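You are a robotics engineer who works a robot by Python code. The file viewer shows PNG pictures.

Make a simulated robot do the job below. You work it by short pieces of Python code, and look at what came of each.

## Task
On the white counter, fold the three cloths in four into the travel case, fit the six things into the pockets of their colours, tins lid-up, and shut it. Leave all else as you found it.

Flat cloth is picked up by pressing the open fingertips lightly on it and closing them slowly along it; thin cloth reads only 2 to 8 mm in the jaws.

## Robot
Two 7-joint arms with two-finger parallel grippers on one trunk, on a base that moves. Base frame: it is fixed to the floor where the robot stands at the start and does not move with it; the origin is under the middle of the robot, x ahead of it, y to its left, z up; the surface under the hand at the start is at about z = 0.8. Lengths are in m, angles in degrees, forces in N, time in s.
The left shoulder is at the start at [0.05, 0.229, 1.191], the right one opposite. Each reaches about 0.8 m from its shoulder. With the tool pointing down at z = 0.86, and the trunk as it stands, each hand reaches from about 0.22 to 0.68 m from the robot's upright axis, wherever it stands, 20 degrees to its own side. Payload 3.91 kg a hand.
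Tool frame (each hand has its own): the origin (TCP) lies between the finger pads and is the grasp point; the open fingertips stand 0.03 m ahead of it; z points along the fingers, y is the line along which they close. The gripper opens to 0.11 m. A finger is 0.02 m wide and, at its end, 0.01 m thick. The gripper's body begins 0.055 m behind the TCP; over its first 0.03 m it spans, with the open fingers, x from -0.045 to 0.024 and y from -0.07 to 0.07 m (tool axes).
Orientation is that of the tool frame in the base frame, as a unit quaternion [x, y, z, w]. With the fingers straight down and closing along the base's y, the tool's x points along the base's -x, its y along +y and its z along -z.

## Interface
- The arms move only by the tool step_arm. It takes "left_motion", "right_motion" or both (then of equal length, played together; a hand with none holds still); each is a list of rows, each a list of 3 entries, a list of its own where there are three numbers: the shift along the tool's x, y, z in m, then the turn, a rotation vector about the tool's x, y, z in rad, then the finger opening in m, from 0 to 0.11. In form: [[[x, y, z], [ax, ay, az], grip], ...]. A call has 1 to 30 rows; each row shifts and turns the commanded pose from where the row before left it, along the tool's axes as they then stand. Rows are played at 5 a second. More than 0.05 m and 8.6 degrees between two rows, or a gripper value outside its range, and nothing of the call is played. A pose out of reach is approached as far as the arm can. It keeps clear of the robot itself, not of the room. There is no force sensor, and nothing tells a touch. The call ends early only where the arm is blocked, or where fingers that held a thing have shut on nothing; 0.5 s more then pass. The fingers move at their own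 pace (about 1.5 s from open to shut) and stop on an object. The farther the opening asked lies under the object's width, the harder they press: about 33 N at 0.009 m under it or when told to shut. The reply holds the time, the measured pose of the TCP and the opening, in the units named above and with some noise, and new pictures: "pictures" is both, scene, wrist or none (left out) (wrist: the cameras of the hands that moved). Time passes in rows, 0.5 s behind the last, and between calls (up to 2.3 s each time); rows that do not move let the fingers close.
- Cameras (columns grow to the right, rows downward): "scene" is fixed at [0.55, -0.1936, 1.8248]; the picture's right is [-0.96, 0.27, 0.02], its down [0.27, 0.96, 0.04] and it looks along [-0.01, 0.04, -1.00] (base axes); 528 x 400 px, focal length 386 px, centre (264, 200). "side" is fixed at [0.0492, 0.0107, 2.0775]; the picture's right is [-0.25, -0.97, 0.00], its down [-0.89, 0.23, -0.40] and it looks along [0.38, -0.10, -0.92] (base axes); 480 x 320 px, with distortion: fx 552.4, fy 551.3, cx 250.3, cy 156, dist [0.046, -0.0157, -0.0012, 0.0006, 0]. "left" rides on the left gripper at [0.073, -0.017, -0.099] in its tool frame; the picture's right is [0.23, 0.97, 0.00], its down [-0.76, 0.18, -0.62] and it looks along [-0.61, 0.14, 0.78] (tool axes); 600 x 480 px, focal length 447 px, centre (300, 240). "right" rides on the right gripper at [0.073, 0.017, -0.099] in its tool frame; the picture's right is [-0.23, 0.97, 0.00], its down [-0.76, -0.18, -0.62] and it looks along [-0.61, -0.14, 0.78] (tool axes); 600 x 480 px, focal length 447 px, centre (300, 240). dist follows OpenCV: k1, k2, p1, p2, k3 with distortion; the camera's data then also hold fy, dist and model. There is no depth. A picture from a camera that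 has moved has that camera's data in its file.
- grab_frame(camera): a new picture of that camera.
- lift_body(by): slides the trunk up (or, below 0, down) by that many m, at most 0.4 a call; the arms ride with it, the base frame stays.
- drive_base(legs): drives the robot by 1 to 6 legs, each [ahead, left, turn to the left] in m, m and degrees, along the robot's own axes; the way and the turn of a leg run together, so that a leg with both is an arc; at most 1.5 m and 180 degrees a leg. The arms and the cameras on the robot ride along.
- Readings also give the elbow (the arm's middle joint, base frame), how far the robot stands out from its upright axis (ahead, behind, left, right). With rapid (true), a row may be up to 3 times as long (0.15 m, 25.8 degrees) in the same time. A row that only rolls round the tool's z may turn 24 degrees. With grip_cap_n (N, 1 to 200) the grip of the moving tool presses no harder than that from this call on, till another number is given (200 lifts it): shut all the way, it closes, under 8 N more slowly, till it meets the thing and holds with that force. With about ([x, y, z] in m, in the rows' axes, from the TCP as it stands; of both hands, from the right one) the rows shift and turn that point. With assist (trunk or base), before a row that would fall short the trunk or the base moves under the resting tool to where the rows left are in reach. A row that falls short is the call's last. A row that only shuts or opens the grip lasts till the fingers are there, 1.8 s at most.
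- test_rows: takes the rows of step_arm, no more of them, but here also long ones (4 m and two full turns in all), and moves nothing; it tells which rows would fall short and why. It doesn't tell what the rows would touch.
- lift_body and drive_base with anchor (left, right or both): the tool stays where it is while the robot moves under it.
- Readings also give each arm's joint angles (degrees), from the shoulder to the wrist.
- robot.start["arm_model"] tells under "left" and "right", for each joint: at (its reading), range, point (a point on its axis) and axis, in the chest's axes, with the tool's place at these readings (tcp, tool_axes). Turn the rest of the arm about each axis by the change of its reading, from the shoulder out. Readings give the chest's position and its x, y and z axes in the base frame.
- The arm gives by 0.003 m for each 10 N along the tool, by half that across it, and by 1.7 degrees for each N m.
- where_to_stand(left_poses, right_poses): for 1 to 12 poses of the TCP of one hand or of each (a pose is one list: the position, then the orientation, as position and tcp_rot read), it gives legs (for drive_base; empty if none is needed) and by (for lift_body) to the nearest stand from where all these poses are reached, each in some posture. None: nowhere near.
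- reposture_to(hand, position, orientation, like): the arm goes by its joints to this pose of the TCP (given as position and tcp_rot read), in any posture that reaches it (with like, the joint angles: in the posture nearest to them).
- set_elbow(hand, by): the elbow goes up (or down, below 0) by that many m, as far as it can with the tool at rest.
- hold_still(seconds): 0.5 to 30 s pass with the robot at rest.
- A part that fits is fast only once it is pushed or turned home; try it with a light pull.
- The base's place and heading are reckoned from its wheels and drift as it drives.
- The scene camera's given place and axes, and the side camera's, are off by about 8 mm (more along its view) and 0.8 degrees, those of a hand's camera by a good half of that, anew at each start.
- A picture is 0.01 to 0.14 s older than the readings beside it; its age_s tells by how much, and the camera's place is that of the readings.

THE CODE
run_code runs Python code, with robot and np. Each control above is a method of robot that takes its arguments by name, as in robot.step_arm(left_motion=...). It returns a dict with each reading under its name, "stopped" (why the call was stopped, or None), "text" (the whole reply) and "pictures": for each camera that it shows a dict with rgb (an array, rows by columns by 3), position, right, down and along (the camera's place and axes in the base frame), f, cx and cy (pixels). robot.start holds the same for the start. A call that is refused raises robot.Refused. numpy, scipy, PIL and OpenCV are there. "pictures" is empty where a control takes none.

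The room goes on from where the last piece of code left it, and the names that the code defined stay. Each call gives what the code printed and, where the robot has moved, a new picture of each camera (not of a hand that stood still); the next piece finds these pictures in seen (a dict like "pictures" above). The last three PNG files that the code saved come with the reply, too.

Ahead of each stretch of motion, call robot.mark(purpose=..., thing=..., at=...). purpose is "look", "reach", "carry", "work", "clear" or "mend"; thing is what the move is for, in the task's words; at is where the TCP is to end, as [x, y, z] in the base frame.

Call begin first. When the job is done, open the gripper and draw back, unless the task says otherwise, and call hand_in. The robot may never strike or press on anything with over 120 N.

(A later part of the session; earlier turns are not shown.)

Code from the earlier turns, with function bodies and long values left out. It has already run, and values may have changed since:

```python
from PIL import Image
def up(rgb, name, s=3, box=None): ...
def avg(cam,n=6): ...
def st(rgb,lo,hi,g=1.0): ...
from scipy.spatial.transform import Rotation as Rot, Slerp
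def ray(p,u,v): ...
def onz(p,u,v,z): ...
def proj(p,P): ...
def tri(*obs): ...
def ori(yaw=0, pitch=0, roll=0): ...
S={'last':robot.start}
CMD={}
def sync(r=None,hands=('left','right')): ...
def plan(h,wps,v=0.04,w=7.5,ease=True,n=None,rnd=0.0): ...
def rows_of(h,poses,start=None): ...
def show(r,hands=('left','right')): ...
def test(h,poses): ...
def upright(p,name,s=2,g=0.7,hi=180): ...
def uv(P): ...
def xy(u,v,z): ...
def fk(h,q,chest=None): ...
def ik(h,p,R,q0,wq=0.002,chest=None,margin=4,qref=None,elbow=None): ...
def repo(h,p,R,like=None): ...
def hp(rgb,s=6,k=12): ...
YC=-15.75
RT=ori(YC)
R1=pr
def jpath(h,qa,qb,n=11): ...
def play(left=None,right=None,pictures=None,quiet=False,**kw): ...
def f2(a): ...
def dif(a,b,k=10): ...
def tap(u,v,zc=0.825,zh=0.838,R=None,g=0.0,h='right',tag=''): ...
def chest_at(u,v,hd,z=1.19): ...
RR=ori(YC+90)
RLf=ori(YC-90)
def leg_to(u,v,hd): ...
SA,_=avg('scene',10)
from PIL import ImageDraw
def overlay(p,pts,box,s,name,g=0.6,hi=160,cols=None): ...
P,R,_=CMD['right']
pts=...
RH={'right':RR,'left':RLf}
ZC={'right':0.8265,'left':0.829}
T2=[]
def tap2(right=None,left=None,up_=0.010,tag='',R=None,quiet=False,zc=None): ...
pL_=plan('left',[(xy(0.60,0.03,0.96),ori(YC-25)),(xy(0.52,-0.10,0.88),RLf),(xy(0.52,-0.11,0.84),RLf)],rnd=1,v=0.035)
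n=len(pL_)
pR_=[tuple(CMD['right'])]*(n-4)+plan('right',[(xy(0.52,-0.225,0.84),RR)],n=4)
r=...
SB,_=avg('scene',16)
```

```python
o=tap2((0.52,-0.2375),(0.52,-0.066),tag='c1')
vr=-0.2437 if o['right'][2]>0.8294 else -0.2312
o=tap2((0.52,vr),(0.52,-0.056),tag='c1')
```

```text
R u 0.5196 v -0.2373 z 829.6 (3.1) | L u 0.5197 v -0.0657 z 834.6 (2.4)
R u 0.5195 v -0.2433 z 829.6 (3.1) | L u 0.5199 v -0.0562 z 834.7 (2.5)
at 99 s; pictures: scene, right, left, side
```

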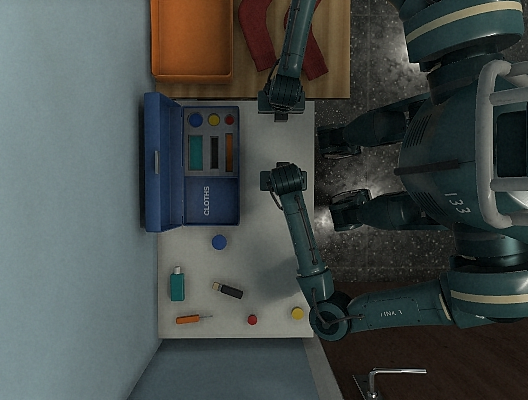

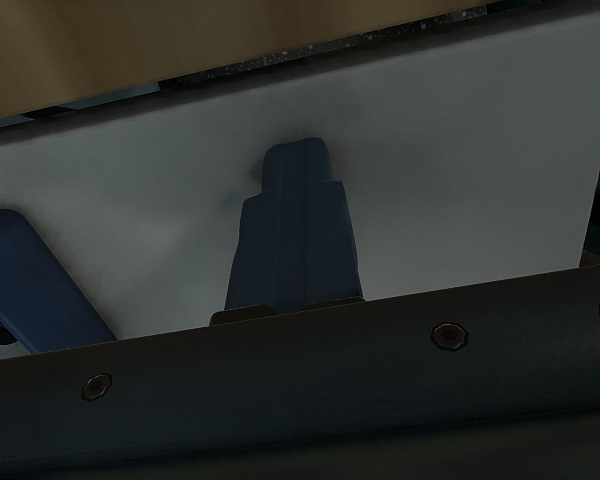

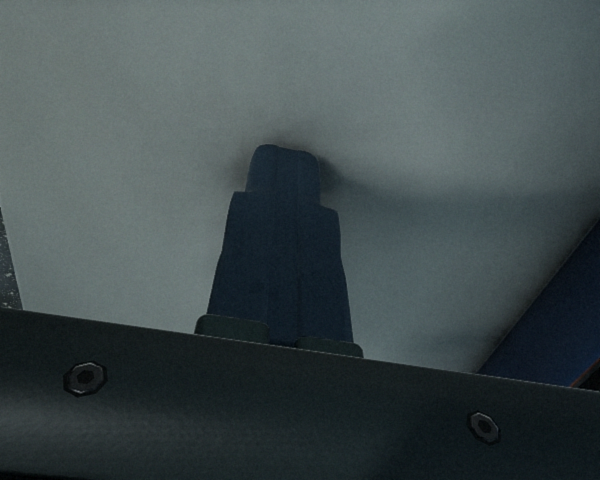

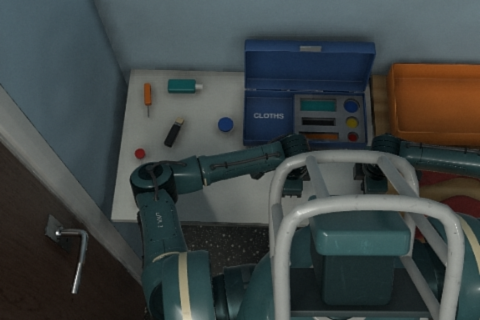

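```python
VR,VL=-0.221,-0.111
tap2((0.445,VR),(0.445,VL),tag='c1')
tap2((0.422,VR),(0.422,VL),tag='c1')
tap2((0.434,VR),(0.434,VL),tag='c1')
```

```text
R u 0.4444 v -0.2200 z 830.0 (3.5) | L u 0.4437 v -0.1109 z 833.1 (0.9)
R u 0.4214 v -0.2204 z 829.5 (3.0) | L u 0.4210 v -0.1099 z 833.0 (0.8)
R u 0.4339 v -0.2206 z 829.3 (2.8) | L u 0.4335 v -0.1108 z 833.2 (1.0)
at 103 s; pictures: scene, right, left, side
```

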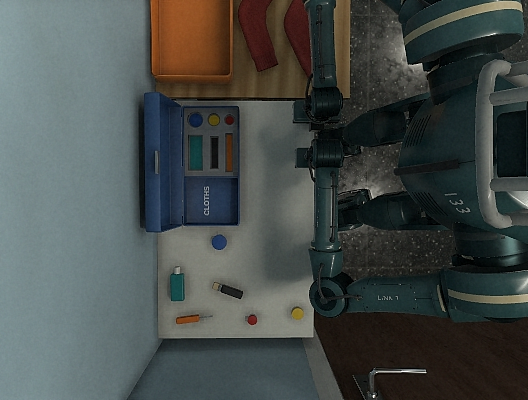

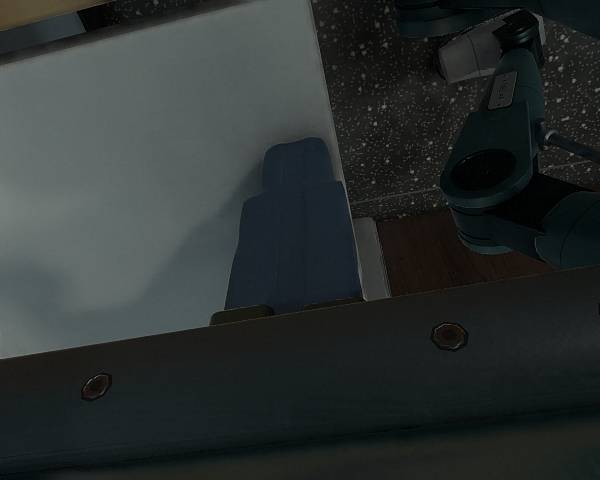

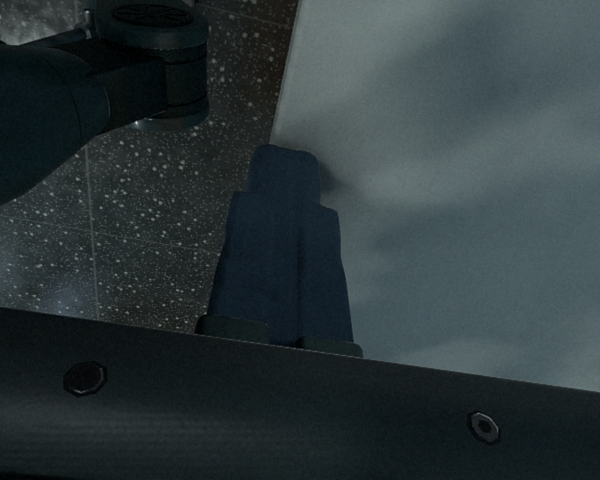

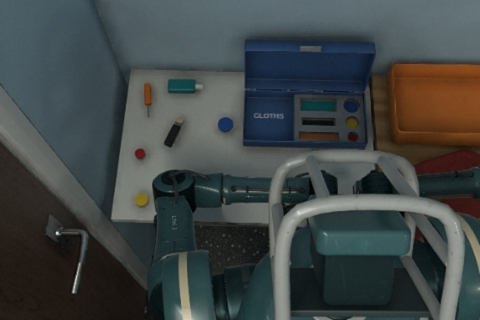

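```python
ZC['left']=0.8308
o=tap2((0.4395,VR),(0.457,VL),tag='c1')
ul=0.4505 if o['left'][2]>0.8338 else 0.468
o=tap2(None,(ul,VL),tag='c1')
```

```text
R u 0.4387 v -0.2204 z 830.1 (3.6) | L u 0.4566 v -0.1108 z 834.1 (3.3)
L u 0.4497 v -0.1108 z 834.2 (3.4)
at 105 s; pictures: scene, right, left, side
```

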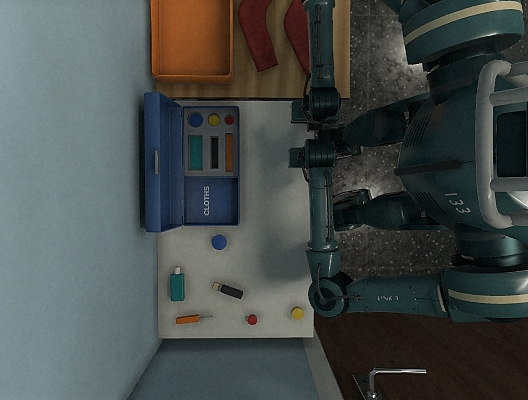

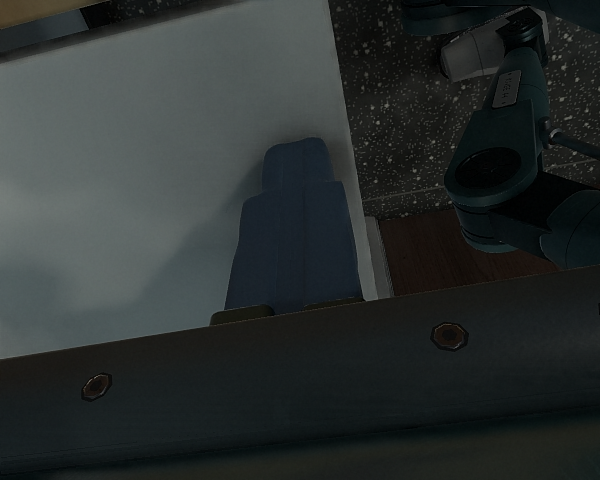

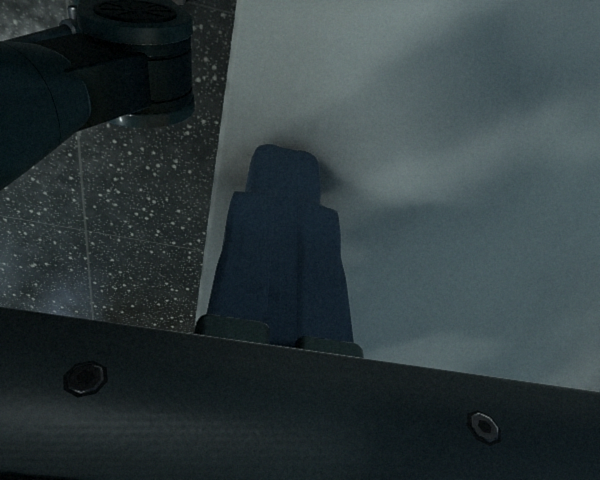

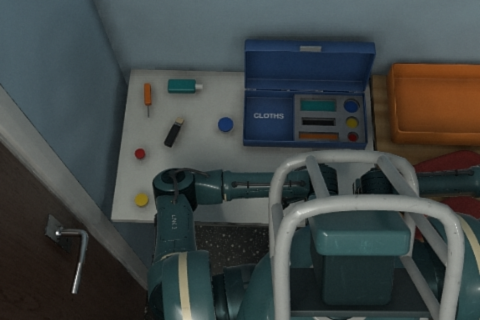

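```python
LB=seen['left']; RB=seen['right']
print('L front edge',[uv(onz(LB,*a,0.8035)) for a in [(237,2),(198,312)]],'R',[uv(onz(RB,*a,0.799)) for a in [(329,2),(374,295)]])
o=tap2((0.594,VR),(0.602,VL),tag='c1')
LB2,_=avg('left',3); up(st(LB2['rgb'],0,160,0.6),'a.png',2)
```

```text
L front edge [array([ 0.4212, -0.0637,  0.8035]), array([ 0.4222, -0.1846,  0.8035])] R [array([ 0.421 , -0.2678,  0.799 ]), array([ 0.4232, -0.1566,  0.799 ])]
R u 0.5933 v -0.2204 z 829.3 (2.8) | L u 0.6017 v -0.1109 z 835.1 (4.3)
at 107 s; pictures: scene, right, left, side, a.png
```

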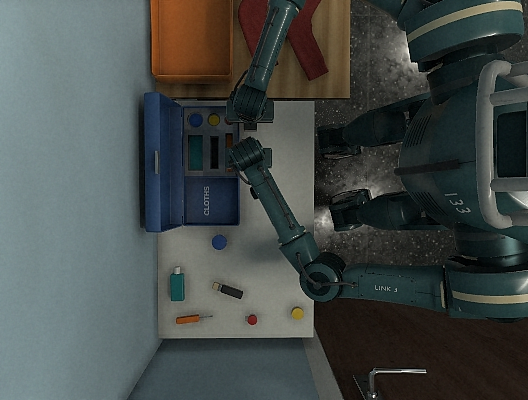

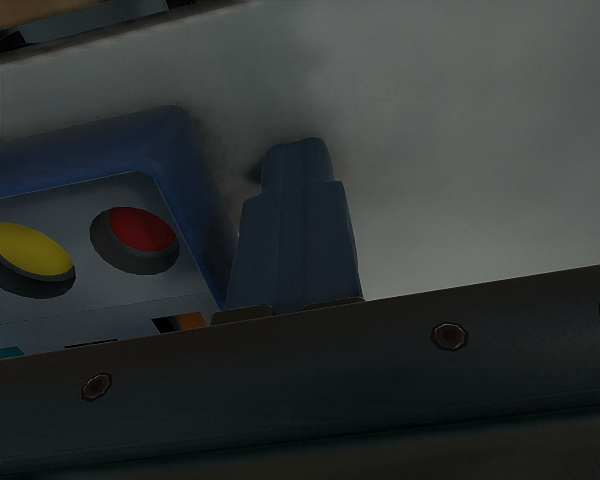

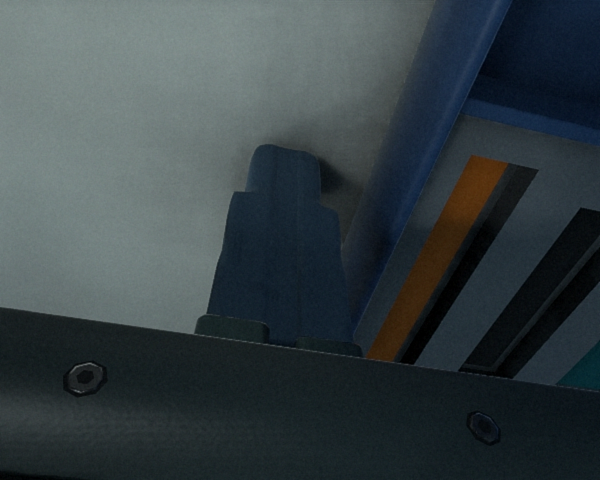

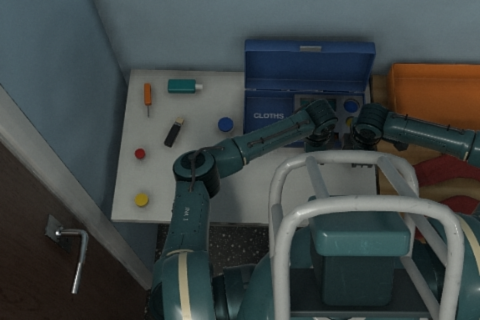

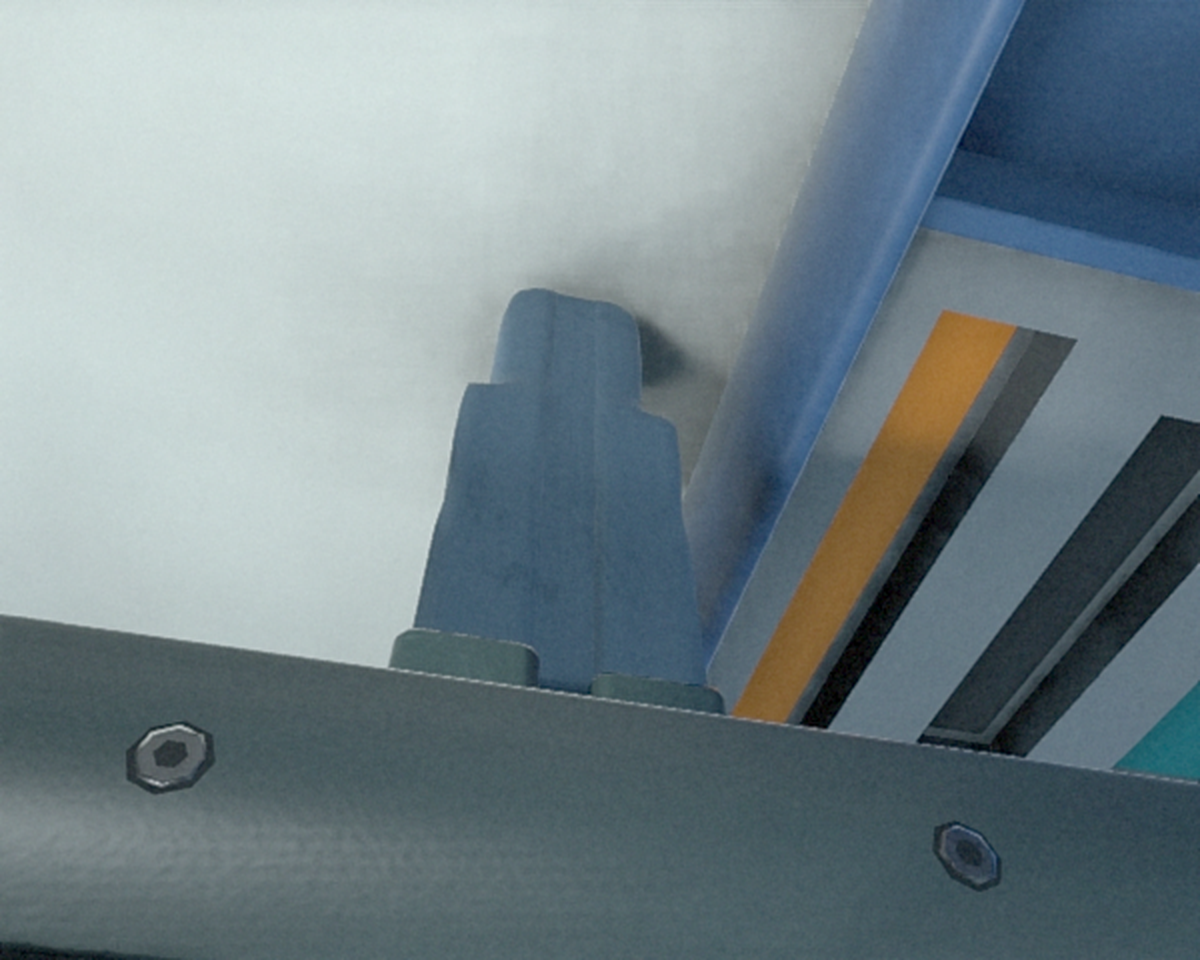

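```python
wl=[uv(onz(LB2,*a,0.8045)) for a in [(432,3),(343,248)]]; print('case wall, left frame',wl)
um=min(wl[0][0],wl[1][0])-0.0155; print(um)
o=tap2((0.602,VR),(min(0.609,um),VL),tag='c1')
```

```text
case wall, left frame [array([ 0.6227, -0.0522,  0.8045]), array([ 0.6239, -0.1367,  0.8045])]
0.6072236423073675
R u 0.6012 v -0.2208 z 829.3 (2.8) | L u 0.6071 v -0.1102 z 834.1 (3.3)
at 108 s; pictures: scene, right, left, side
```

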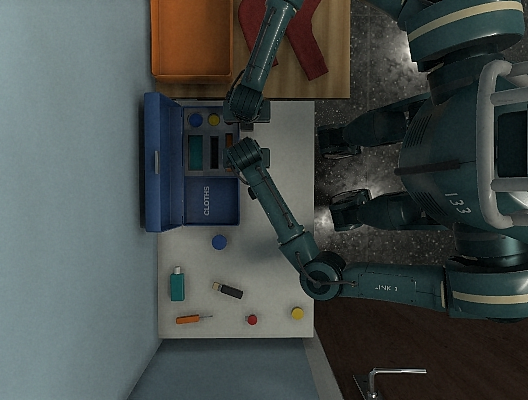

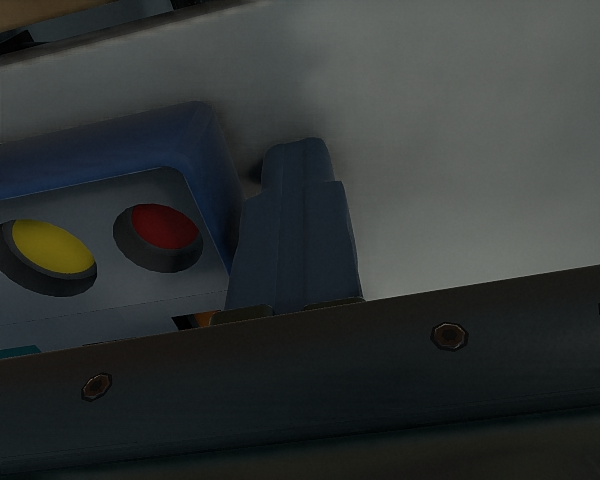

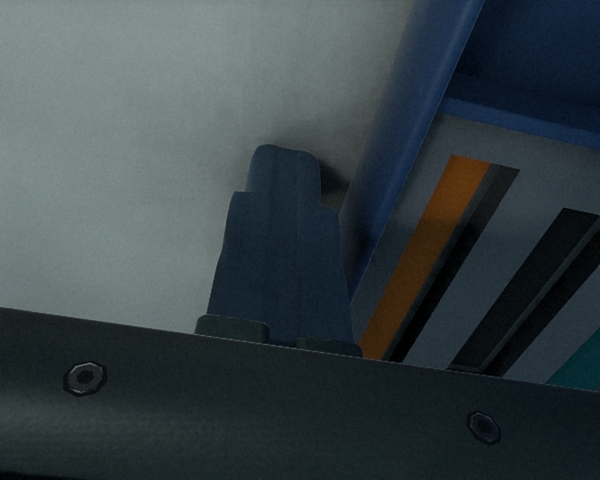

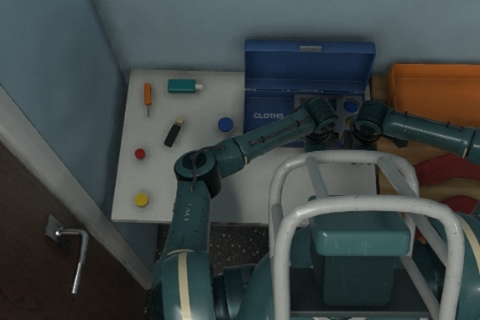

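```python
pts=[];cols=[]
for P,R in ((xy(0.5195,-0.2245,0.8305),RR),(xy(0.5195,-0.11,0.8305),RLf)):
    for x in (-0.024,0.024):
        for y in (-0.058,0.058): pts.append(P+R@np.array([x,y,-0.09])); cols.append('red')
    pts.append(P+R@np.array([-0.045,0,-0.09])); cols.append('yellow')
    pts.append(P+R@np.array([0,0,-0.19])); cols.append('cyan')
overlay(SB,pts,(245,85,320,180),10,'a.png',cols=cols)
```

```text
at 108 s; pictures: a.png
```

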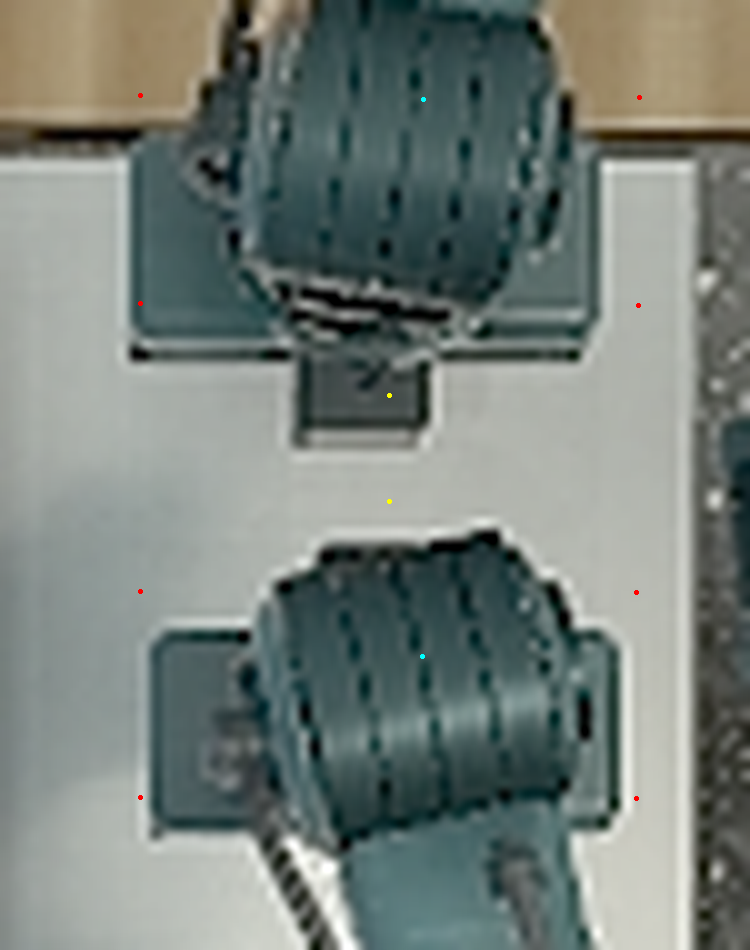

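```python
Z0={'right':0.8289,'left':0.8338}   # TCP reading with the tips on the bare counter
def both(fn,hands=('right','left'),**kw):
    return play(**{h:fn(h) for h in hands},**kw)
def pinch(PP,R=None,w=0.05,press=0.0016,hover=0.014,z0=None):
    hands=list(PP)
    def Rof(h): return RH[h] if R is None else R
    def zz(h): return Z0[h] if z0 is None else z0
    def appr(h):
        u,v=PP[h]; p0=CMD[h][0].copy(); zt=zz(h)+hover; wps=[]
        if p0[2]<zt-0.002: p0[2]=zt; wps.append((p0,None,None))
        wps.append((xy(u,v,zt),Rof(h),w)); return wps
    n=max(max(len(plan(h,appr(h),v=0.03)) for h in hands),5)
    def fn(h):
        u,v=PP[h]; wps=appr(h); seq=[]; keep=list(CMD[h])
        if len(wps)==2: seq.append((wps[0][0],CMD[h][1],CMD[h][2])); CMD[h]=list(seq[0])
        seq+=plan(h,wps[-1:],n=n); CMD[h]=keep
        seq=[(p,Q,w if i>=1 else g) for i,(p,Q,g) in enumerate(seq)]
        seq+=[(xy(u,v,zz(h)+d),Rof(h),w) for d in (hover*0.6,0.003,-press,-press)]
        return seq
    r=both(fn,hands)
    gs=list(np.linspace(w,0.010,5)[1:])+[0.0]
    r=both(lambda h:[(CMD[h][0],CMD[h][1],g) for g in gs],hands)
    return r
robot.mark(purpose='reach',thing='first cloth',at=xy(0.5205,-0.219,0.8273).tolist())
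PP={'right':(0.5205,-0.219),'left':(0.5255,-0.110)}
r=pinch(PP)
```

```text
left pos [0.4753, -0.2479, 0.835] err mm [-0.6  0.6  2.8] deg [-0.3  0.   0.1] grip 0.0504 elbow [0.4649, 0.0508, 1.043] q [61.6, 2.2, -89.5, 87.8, 61.4, -88.4, -14.4]
right pos [0.4407, -0.3516, 0.8299] err mm [-0.8  0.5  2.6] deg [-0.  -0.2 -0.2] grip 0.0499 elbow [0.3019, -0.6141, 1.0729] q [56.0, 50.9, -86.0, 120.3, 60.0, -81.4, -9.0]
t 110.4 stopped None chest [0.1213, -0.1368, 1.1905] base [0.1223, -0.1395, -5.3]
left pos [0.4762, -0.2484, 0.8348] err mm [0.3 0.1 2.6] deg [-0.  -0.2  0.3] grip 0.0022 elbow [0.4651, 0.052, 1.0421] q [61.5, 2.3, -89.3, 87.6, 61.6, -88.2, -14.9]
right pos [0.4414, -0.3512, 0.83] err mm [-0.1  0.9  2.7] deg [-0.1 -0.1  0.1] grip 0.0022 elbow [0.303, -0.6131, 1.0732] q [56.0, 50.7, -85.9, 120.1, 60.2, -81.6, -8.9]
t 126.8 stopped None chest [0.1213, -0.1369, 1.1902] base [0.1223, -0.1395, -5.3]
at 127 s; pictures: scene, right, left, side
```

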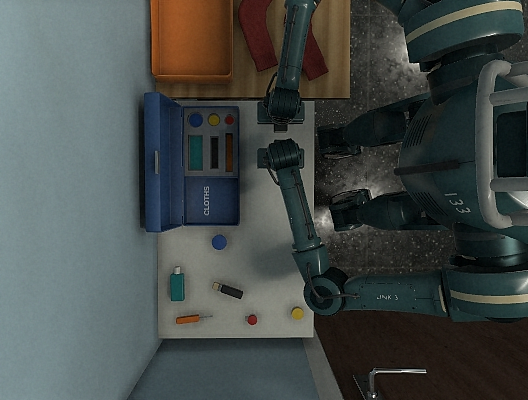

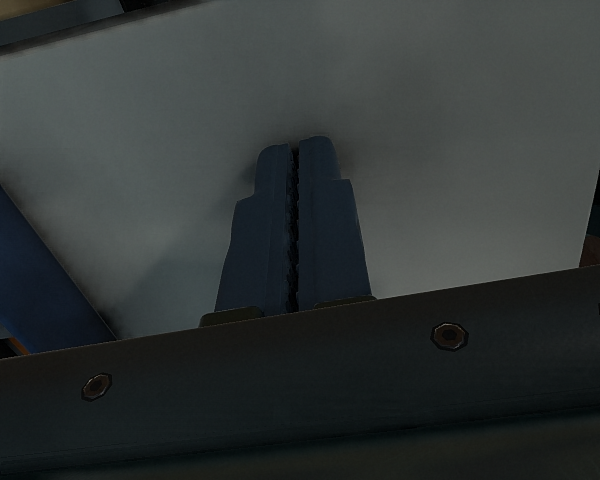

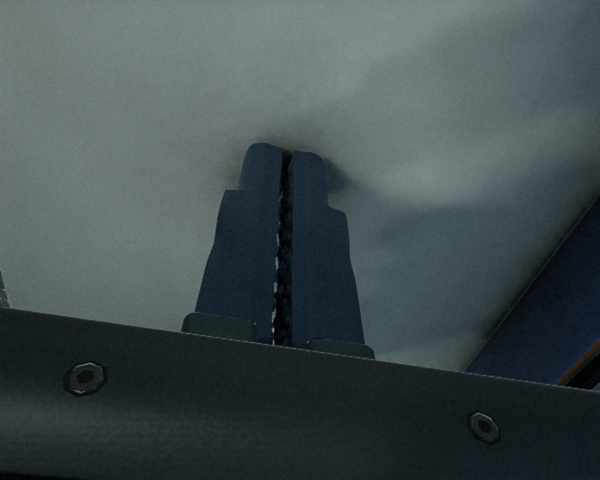

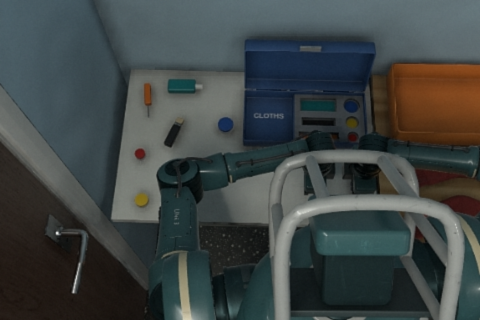

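```python
def path_rows(pts,step):
    pts=np.array(pts,float); L=np.concatenate([[0],np.cumsum(np.linalg.norm(np.diff(pts,axis=0),axis=1))])
    n=max(1,int(np.ceil(L[-1]/step))); return [np.array([np.interp(s,L,pts[:,k]) for k in range(pts.shape[1])]) for s in np.linspace(0,L[-1],n+1)[1:]]
def fold1_lift(PP,us):
    uc=PP['right'][0]; d=us-0.012-uc
    pr_=path_rows([(0,0),(0,0.02),(d*0.6,0.052),(d,0.067)],0.011)+[np.array((d,0.0672)),np.array((d,0.067))]
    return both(lambda h:[(xy(PP[h][0]+a,PP[h][1],Z0[h]+b),RH[h],0.0) for a,b in pr_])
def fold1_lay(PP,us):
    uc=PP['right'][0]; d=us-uc
    pr_=path_rows([(d-0.012,0.067),(d,0.053),(d+0.052,0.010),(d+0.060,0.0045)],0.010)
    return both(lambda h:[(xy(PP[h][0]+a,PP[h][1],Z0[h]+b),RH[h],0.0) for a,b in pr_])
def fold1_release(PP,us):
    uc=PP['right'][0]; d=us-uc+0.060
    pr_=[(d+0.003,0.005,0.014),(d+0.007,0.006,0.022),(d+0.011,0.008,0.028),(d+0.015,0.011,0.028),(d+0.020,0.015,0.028),(d+0.024,0.022,0.028),(d+0.024,0.032,0.028),(d+0.022,0.045,0.028)]
    return both(lambda h:[(xy(PP[h][0]+a,PP[h][1],Z0[h]+b),RH[h],g) for a,b,g in pr_])
US=0.492
robot.mark(purpose='work',thing='first cloth, fold in half',at=xy(US+0.06,-0.219,0.8334).tolist())
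r=fold1_lift(PP,US)
assert r['left_gripper_width']>0.001 and r['right_gripper_width']>0.001
r=fold1_lay(PP,US)
robot.mark(purpose='clear',thing='first cloth',at=xy(US+0.082,-0.219,0.874).tolist())
r=fold1_release(PP,US)
```

```text
left pos [0.4369, -0.2366, 0.9014] err mm [-0.   0.9  0.6] deg [ 0.1 -0.1  0.1] grip 0.0022 elbow [0.475, 0.0601, 1.0598] q [64.9, 4.0, -85.1, 101.8, 66.0, -97.6, -5.3]
right pos [0.403, -0.3407, 0.8965] err mm [0.5 0.4 0.6] deg [-0.1  0.1  0.1] grip 0.0022 elbow [0.3029, -0.6239, 1.0972] q [61.6, 53.6, -83.6, 133.9, 66.6, -89.6, -0.3]
t 128.9 stopped None chest [0.1219, -0.1372, 1.1899] base [0.1223, -0.1395, -5.3]
left pos [0.5063, -0.2566, 0.8381] err mm [ 0.1  0.5 -0.2] deg [-0.1 -0.1  0.1] grip 0.0022 elbow [0.466, 0.041, 1.048] q [62.7, 0.3, -87.4, 80.7, 62.5, -87.8, -20.1]
right pos [0.4716, -0.3606, 0.8338] err mm [-0.2  0.   0.4] deg [0.2 0.1 0.1] grip 0.0022 elbow [0.3121, -0.61, 1.078] q [58.5, 49.5, -85.2, 114.9, 63.1, -81.3, -13.1]
t 131.4 stopped None chest [0.1218, -0.1371, 1.1899] base [0.1223, -0.1395, -5.3]
left pos [0.5281, -0.262, 0.8787] err mm [ 0.7  1.  -0.1] deg [-0.2 -0.1  0.3] grip 0.0284 elbow [0.4769, 0.035, 1.0727] q [67.5, -0.7, -84.9, 78.8, 66.8, -90.5, -22.1]
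right pos [0.493, -0.366, 0.8745] err mm [-0.   0.6  0.6] deg [0.3 0.1 0.1] grip 0.0282 elbow [0.321, -0.6111, 1.0941] q [62.9, 49.6, -81.7, 114.2, 68.8, -85.7, -15.5]
t 133.5 stopped None chest [0.1219, -0.1371, 1.1897] base [0.1223, -0.1395, -5.3]
at 133 s; pictures: scene, right, left, side
```

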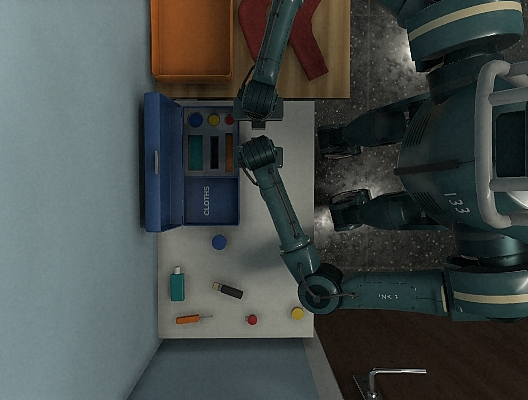

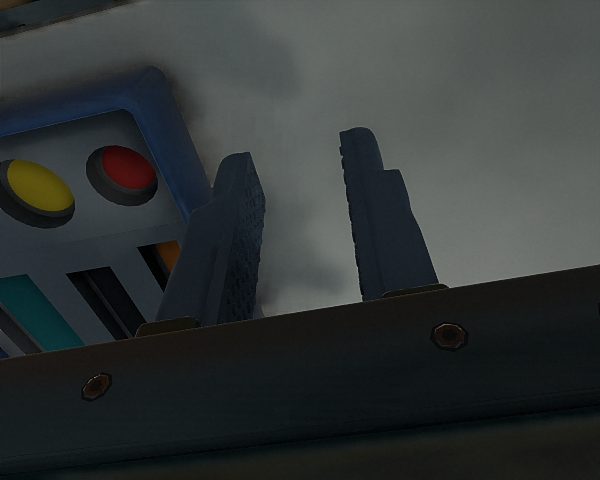

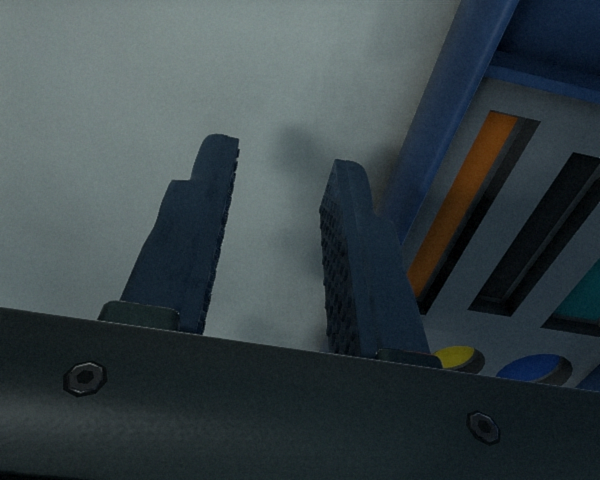

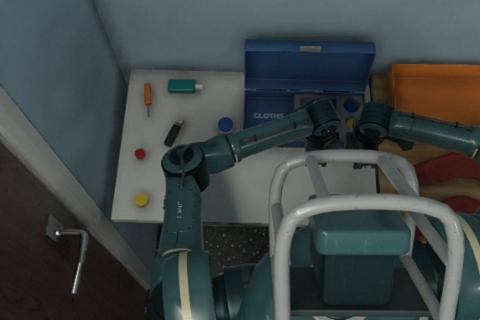

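```python
def bare(h,u,v):
    if h=='right': return np.interp(u,[0.43,0.52,0.60],[0.8294,0.8289,0.8284])
    return np.interp(u,[0.43,0.52,0.607],[0.8331,0.8338,0.8342])
def feel(right=None,left=None,up_=0.018,**kw):
    o=tap2(right,left,up_=up_,quiet=True,**kw)
    hs={h:(P[2]-bare(h,P[0],P[1]))*1000 for h,P in o.items()}
    print(' | '.join('%s u %.4f v %.4f  h %.1f'%(h[0].upper(),P[0],P[1],hs[h]) for h,P in o.items()))
    return hs
ZC['right']=0.8268; ZC['left']=0.8315
robot.mark(purpose='look',thing='first cloth, the fold by touch',at=xy(0.54,-0.219,0.831).tolist())
r=both(lambda h:[(CMD[h][0],RH[h],0.0)],quiet=True)
for u in (0.594,0.578,0.54,0.505,0.488): feel((u,-0.219),(u+0.005,-0.110),tag='c1h')
```

```text
R u 0.5939 v -0.2186  h -0.2 | L u 0.5992 v -0.1095  h 0.1
R u 0.5782 v -0.2183  h 1.2 | L u 0.5832 v -0.1097  h 1.3
R u 0.5398 v -0.2183  h 1.3 | L u 0.5449 v -0.1097  h 1.3
R u 0.5048 v -0.2181  h 1.1 | L u 0.5098 v -0.1099  h 1.2
R u 0.4879 v -0.2183  h 0.6 | L u 0.4930 v -0.1095  h -0.1
at 140 s; pictures: scene, right, left, side
```

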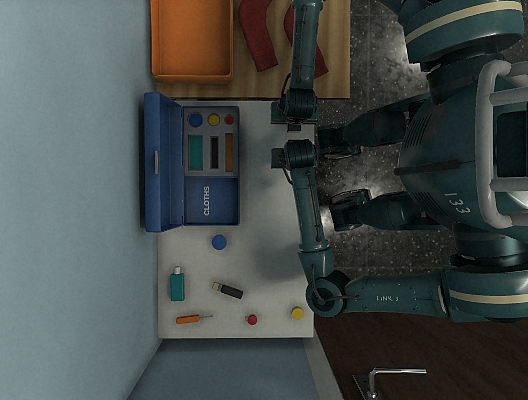

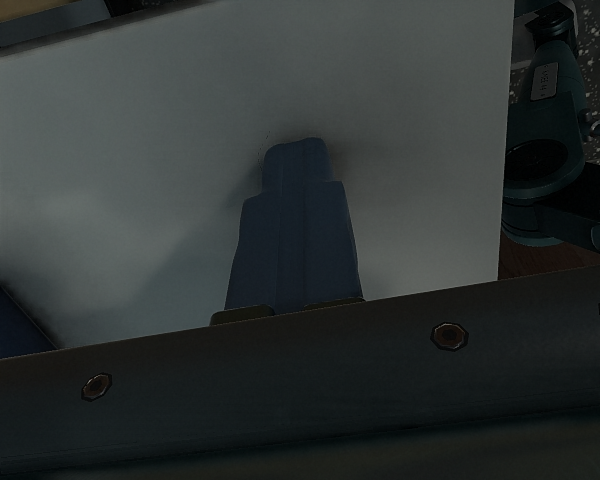

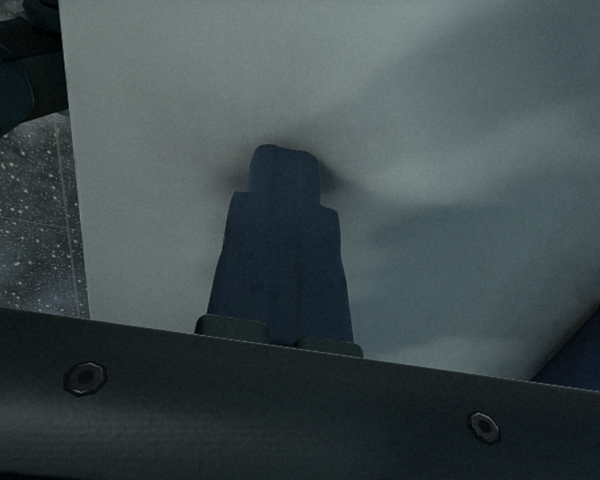

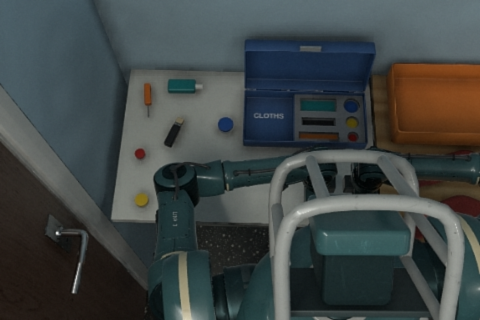

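```python
feel((0.54,-0.241),(0.545,-0.089),tag='c1h')
feel((0.54,-0.252),(0.545,-0.077),tag='c1h',up_=0.012)
```

```text
R u 0.5404 v -0.2405  h 1.2 | L u 0.5451 v -0.0885  h 1.4
R u 0.5398 v -0.2518  h -0.2 | L u 0.5449 v -0.0768  h 1.1
at 143 s; pictures: scene, right, left, side
```

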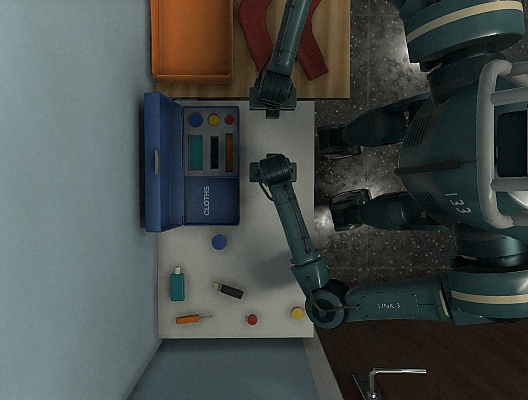

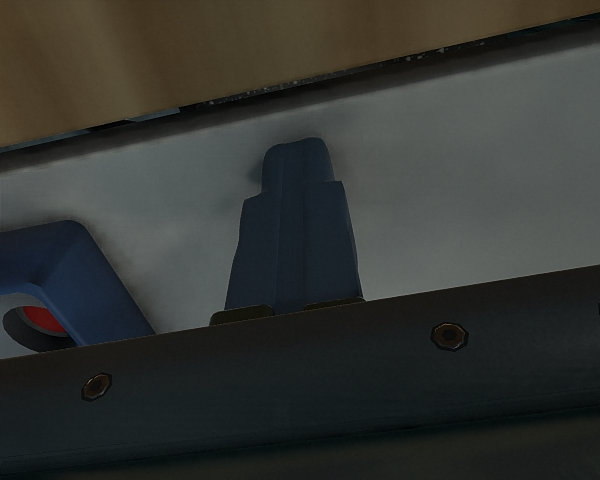

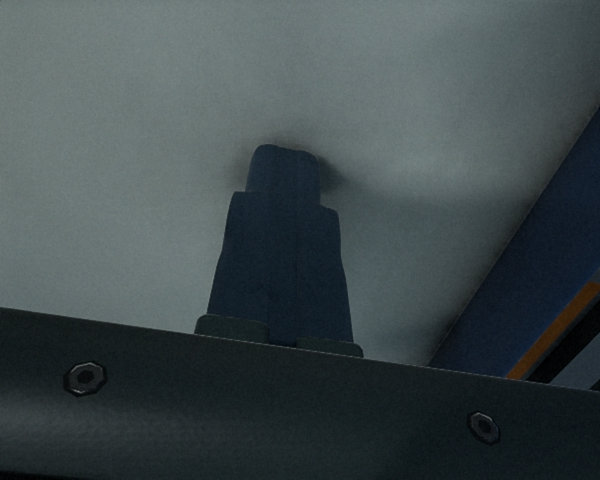

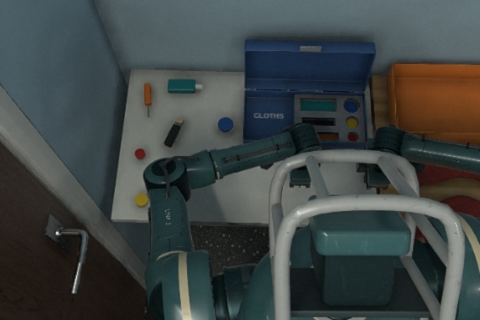

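```python
feel(None,(0.545,-0.066),tag='c1h',up_=0.012)
lo,hi=-0.100,-0.066
for i in range(3):
    m=(lo+hi)/2; hs=feel(None,(0.472,m),tag='c2',up_=0.012)
    if hs['left']>0.45: hi=m
    else: lo=m
print(lo,hi)
```

```text
L u 0.5446 v -0.0655  h 1.2
L u 0.4719 v -0.0823  h -0.0
L u 0.4718 v -0.0735  h 1.0
L u 0.4713 v -0.0783  h -0.0
-0.07875000000000001 -0.07450000000000001
at 147 s; pictures: scene, left, side
```

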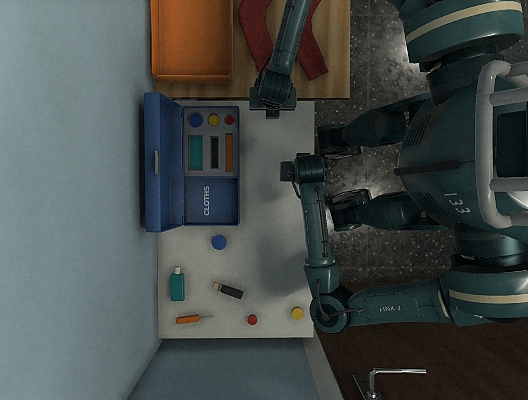

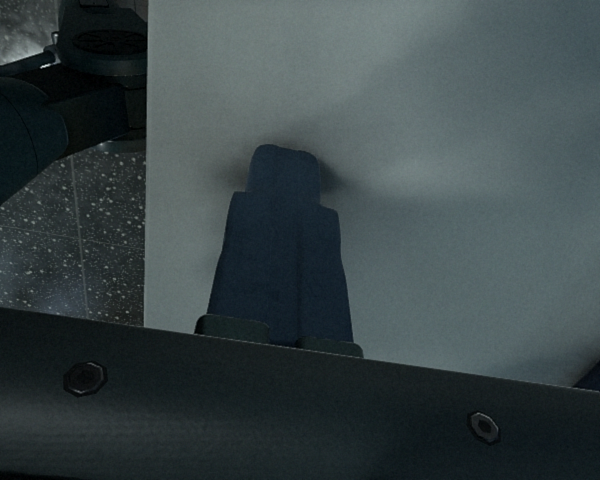

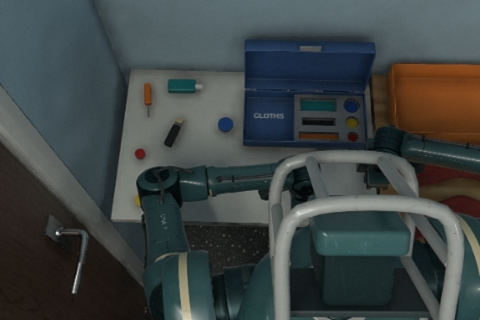

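```python
robot.mark(purpose='reach',thing='first cloth',at=xy(0.539,-0.163,0.8273).tolist())
pLs=plan('left',[(xy(0.472,-0.078,0.86),RLf),(xy(0.475,-0.02,0.865),RLf)],v=0.025,rnd=0.6)
pRs=plan('right',[(xy(0.54,-0.25,0.855),ori(YC+85),0.0),(xy(0.539,-0.20,0.86),ori(YC+30),0.05),(xy(0.539,-0.163,0.852),RT,0.05)],w=8,rnd=1)
r=play(left=pLs,right=pRs); print(uv(r['left_elbow']))
r=robot.set_elbow(hand='left',by=-0.09); S['last']=r; show(r,['left']); print(uv(r['left_elbow']))
seq=[(xy(0.539,-0.163,Z0['right']+d),RT,0.05) for d in (0.014,0.008,0.003,-0.0016,-0.0016)]
r=play(right=seq)
r=play(right=[(CMD['right'][0],RT,0.0)])
```

```text
left pos [0.4518, -0.1479, 0.865] err mm [0.1 0.3 0. ] deg [0.  0.  0.2] grip 0.0 elbow [0.4653, 0.153, 1.0542] q [62.6, 21.0, -88.3, 112.3, 63.2, -91.9, -10.0]
right pos [0.4751, -0.3023, 0.8528] err mm [0.6 0.9 0.8] deg [ 0.1  0.2 -0. ] grip 0.0506 elbow [0.336, -0.568, 1.039] q [52.4, 38.7, -75.1, 114.3, 60.0, -92.9, 81.3]
t 150.1 stopped None chest [0.1217, -0.1372, 1.1895] base [0.1223, -0.1395, -5.3]
[0.4063 0.2736 1.0542]
left pos [0.4522, -0.1474, 0.865] err mm [0.5 0.8 0. ] deg [ 0.1 -0.1  0.1] grip 0.0 elbow [0.4051, 0.137, 0.9681] q [41.3, 16.6, -66.6, 112.2, 47.2, -109.4, -22.4]
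t 151.2 stopped None chest [0.1216, -0.1373, 1.1899] base [0.1223, -0.1395, -5.3]
[0.3527 0.2418 0.9681]
right pos [0.4755, -0.3025, 0.8303] err mm [1.  0.7 3. ] deg [ 0.   0.1 -0. ] grip 0.0504 elbow [0.3309, -0.566, 1.0311] q [50.3, 38.4, -76.3, 112.0, 57.5, -90.0, 79.9]
t 152.3 stopped None chest [0.1213, -0.1372, 1.1904] base [0.1223, -0.1395, -5.3]
right pos [0.4752, -0.3022, 0.8303] err mm [0.7 1.  3. ] deg [-0.3 -0.4  0.1] grip 0.0031 elbow [0.33, -0.5659, 1.0301] q [50.1, 38.6, -76.2, 112.5, 56.8, -89.7, 80.5]
t 157.5 stopped None chest [0.1215, -0.137, 1.1902] base [0.1223, -0.1395, -5.3]
at 158 s; pictures: scene, right, left, side
```

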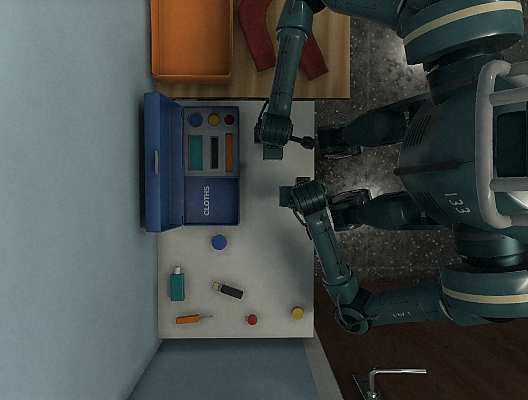

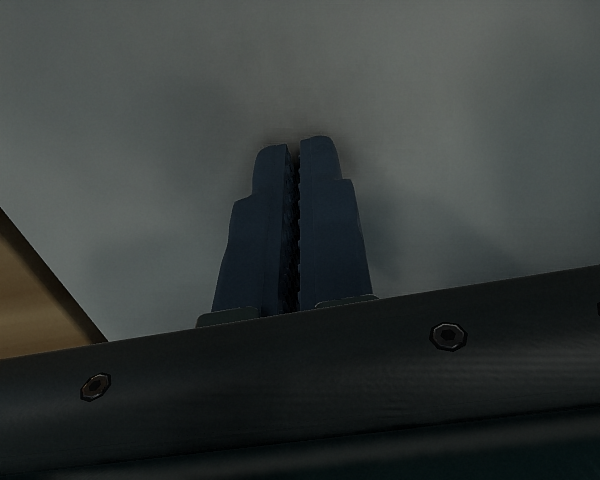

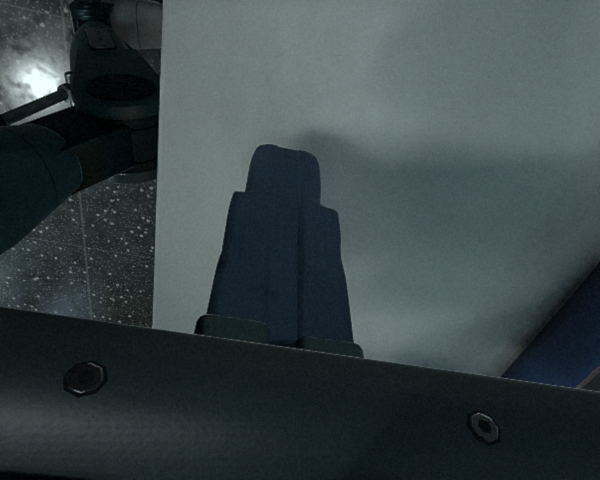

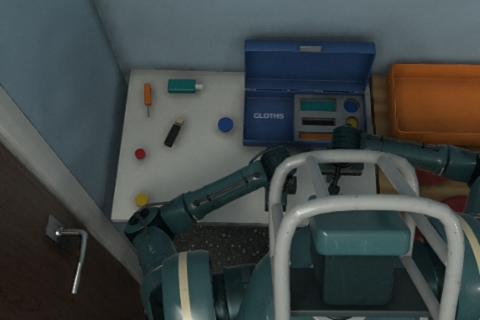

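```python
print('divider (left cam)',[uv(onz(LB2,a[0]/2,a[1]/2,0.83)) for a in [(935,198),(1198,262)]])
zr=Z0['right']
def carry2(u,v,ut,vt=0.012,H=0.124):
    pts=path_rows([(u,v,zr),(u,v,zr+0.06)],0.011)+path_rows([(u,v,zr+0.06),(u+0.005,v,zr+0.10),(u+0.03,v+0.01,zr+H),(ut-0.03,vt-0.075,zr+H),(ut,vt-0.015,zr+H)],0.019)+path_rows([(ut,vt-0.015,zr+H),(ut,vt,zr+H-0.002)],0.006)
    return [(xy(*p),RT,0.0) for p in pts]
seq=carry2(0.539,-0.163,0.71); print(len(seq))
test('right',seq+[(xy(0.71,0.03,zr+0.07),RT,0.0),(xy(0.71,-0.03,zr+0.009),RT,0.0)])
robot.mark(purpose='carry',thing='first cloth, folded in four, into the case',at=xy(0.71,-0.03,zr+0.009).tolist())
r=play(right=seq)
RC,_=avg('right',4); upright(RC,'a.png',g=0.7,hi=160)
```

```text
divider (left cam) [array([ 0.6317, -0.0662,  0.83  ]), array([ 0.6671, -0.0662,  0.83  ])]
25
every row is in reach
right pos [0.6874, -0.1812, 0.9514] err mm [ 0.8 -0.   0.5] deg [0.  0.  0.2] grip 0.0031 elbow [0.4542, -0.37, 1.126] q [77.2, -1.9, -73.0, 48.9, 68.8, -94.3, 58.5]
t 162.9 stopped None chest [0.1219, -0.1371, 1.1892] base [0.1223, -0.1395, -5.3]
at 163 s; pictures: scene, right, side, a.png
```

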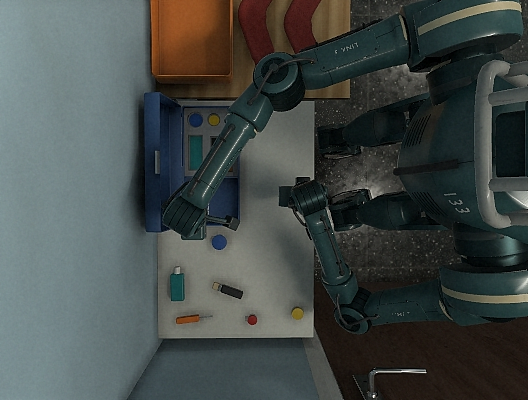

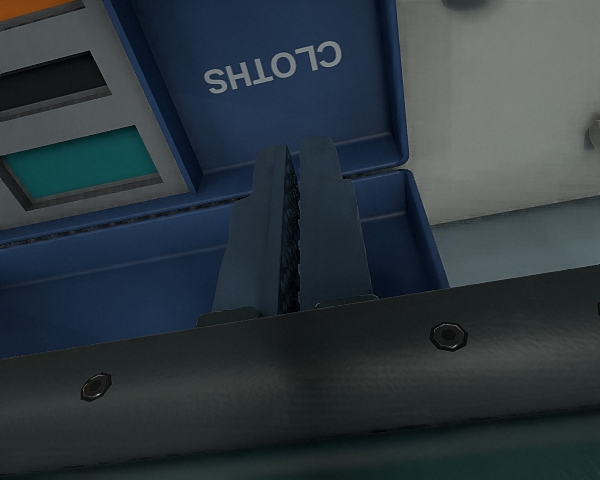

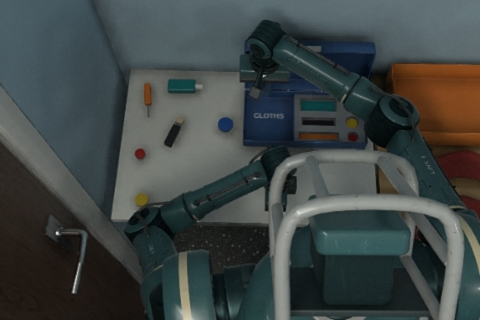

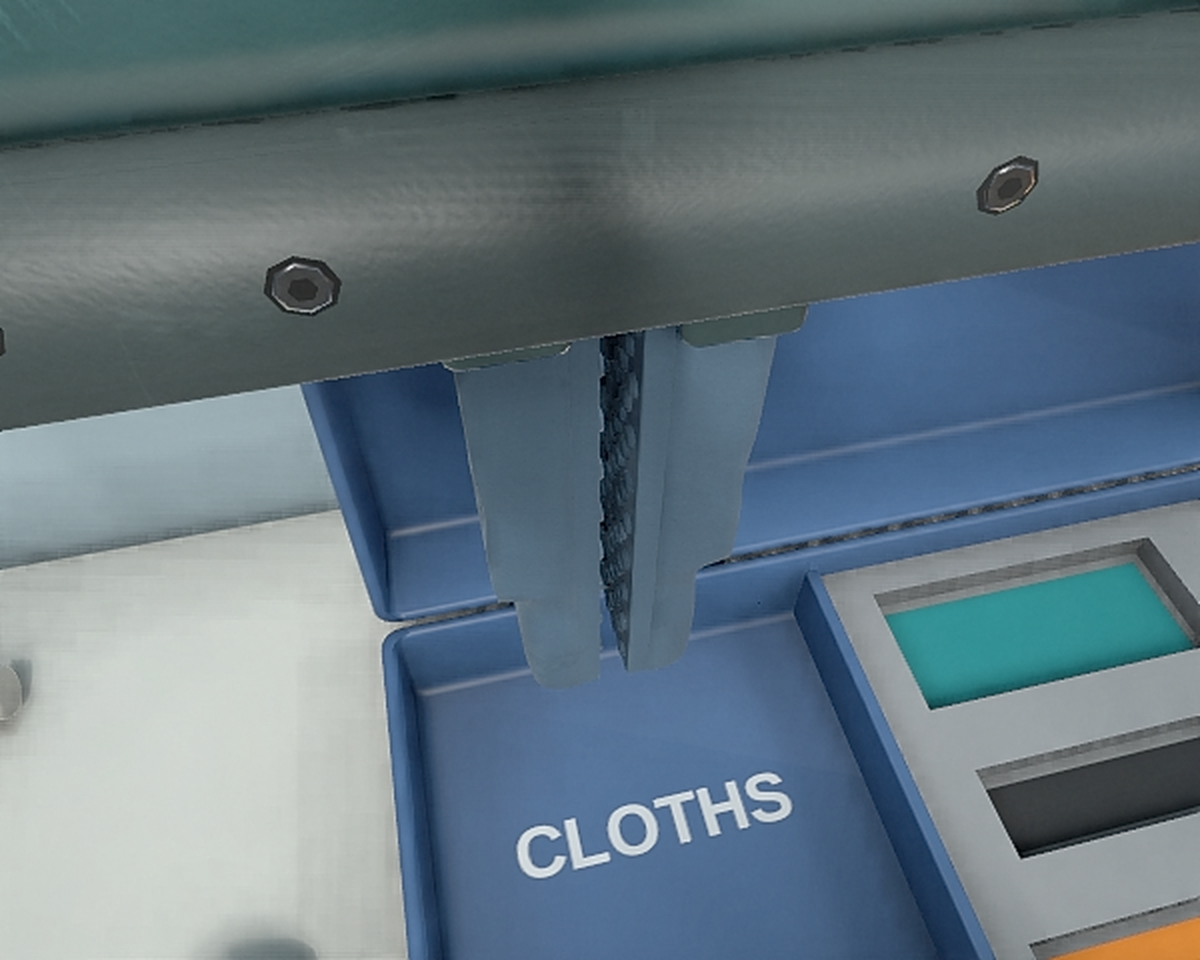

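```python
print(S['last']['time_s'],uv(CMD['right'][0]),S['last']['right_gripper_width'])
for z in (0.800,0.803):
    print('floor',z,[uv(onz(RC,*f2(a),z)).round(4) for a in [(418,694),(795,613),(938,955),(443,955)]])
for z in (0.835,0.84):
    print('rim',z,[uv(onz(RC,*f2(a),z)).round(4) for a in [(398,640),(420,955),(384,640),(408,955)]])
for z in (0.82,0.825): print('divider top',z,[uv(onz(RC,*f2(a),z)).round(4) for a in [(808,573),(972,955)]])
# rim height: top front edge must stand over the bottom front edge
for z in (0.83,0.835,0.84): print('front rim',z,[uv(onz(R1,*f2(a),z)).round(4) for a in [(200,540),(870,420)]], uv(onz(R1,*f2((232,596)),0.796)).round(4))
```

```text
162.9 [0.71   0.012  0.9509] 0.0031
floor 0.8 [array([0.7646, 0.0563, 0.8   ]), array([ 0.7645, -0.0642,  0.8   ]), array([ 0.6637, -0.0634,  0.8   ]), array([0.6925, 0.0578, 0.8   ])]
floor 0.803 [array([0.7631, 0.056 , 0.803 ]), array([ 0.763, -0.063,  0.803]), array([ 0.6634, -0.0622,  0.803 ]), array([0.6919, 0.0575, 0.803 ])]
rim 0.835 [array([0.7638, 0.0562, 0.835 ]), array([0.6861, 0.0588, 0.835 ]), array([0.7647, 0.0598, 0.835 ]), array([0.6867, 0.0613, 0.835 ])]
rim 0.84 [array([0.7609, 0.0556, 0.84  ]), array([0.685 , 0.0581, 0.84  ]), array([0.7618, 0.0592, 0.84  ]), array([0.6855, 0.0606, 0.84  ])]
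divider top 0.82 [array([ 0.7666, -0.0655,  0.82  ]), array([ 0.6598, -0.0636,  0.82  ])]
divider top 0.825 [array([ 0.7638, -0.0635,  0.825 ]), array([ 0.6593, -0.0615,  0.825 ])]
front rim 0.83 [array([ 0.6211, -0.0302,  0.83  ]), array([ 0.6212, -0.2437,  0.83  ])] [ 0.6226 -0.0288  0.796 ]
front rim 0.835 [array([ 0.6171, -0.0321,  0.835 ]), array([ 0.6172, -0.2407,  0.835 ])] [ 0.6226 -0.0288  0.796 ]
front rim 0.84 [array([ 0.6131, -0.0339,  0.84  ]), array([ 0.6133, -0.2376,  0.84  ])] [ 0.6226 -0.0288  0.796 ]
at 163 s; pictures: none, as the robot has not moved
```

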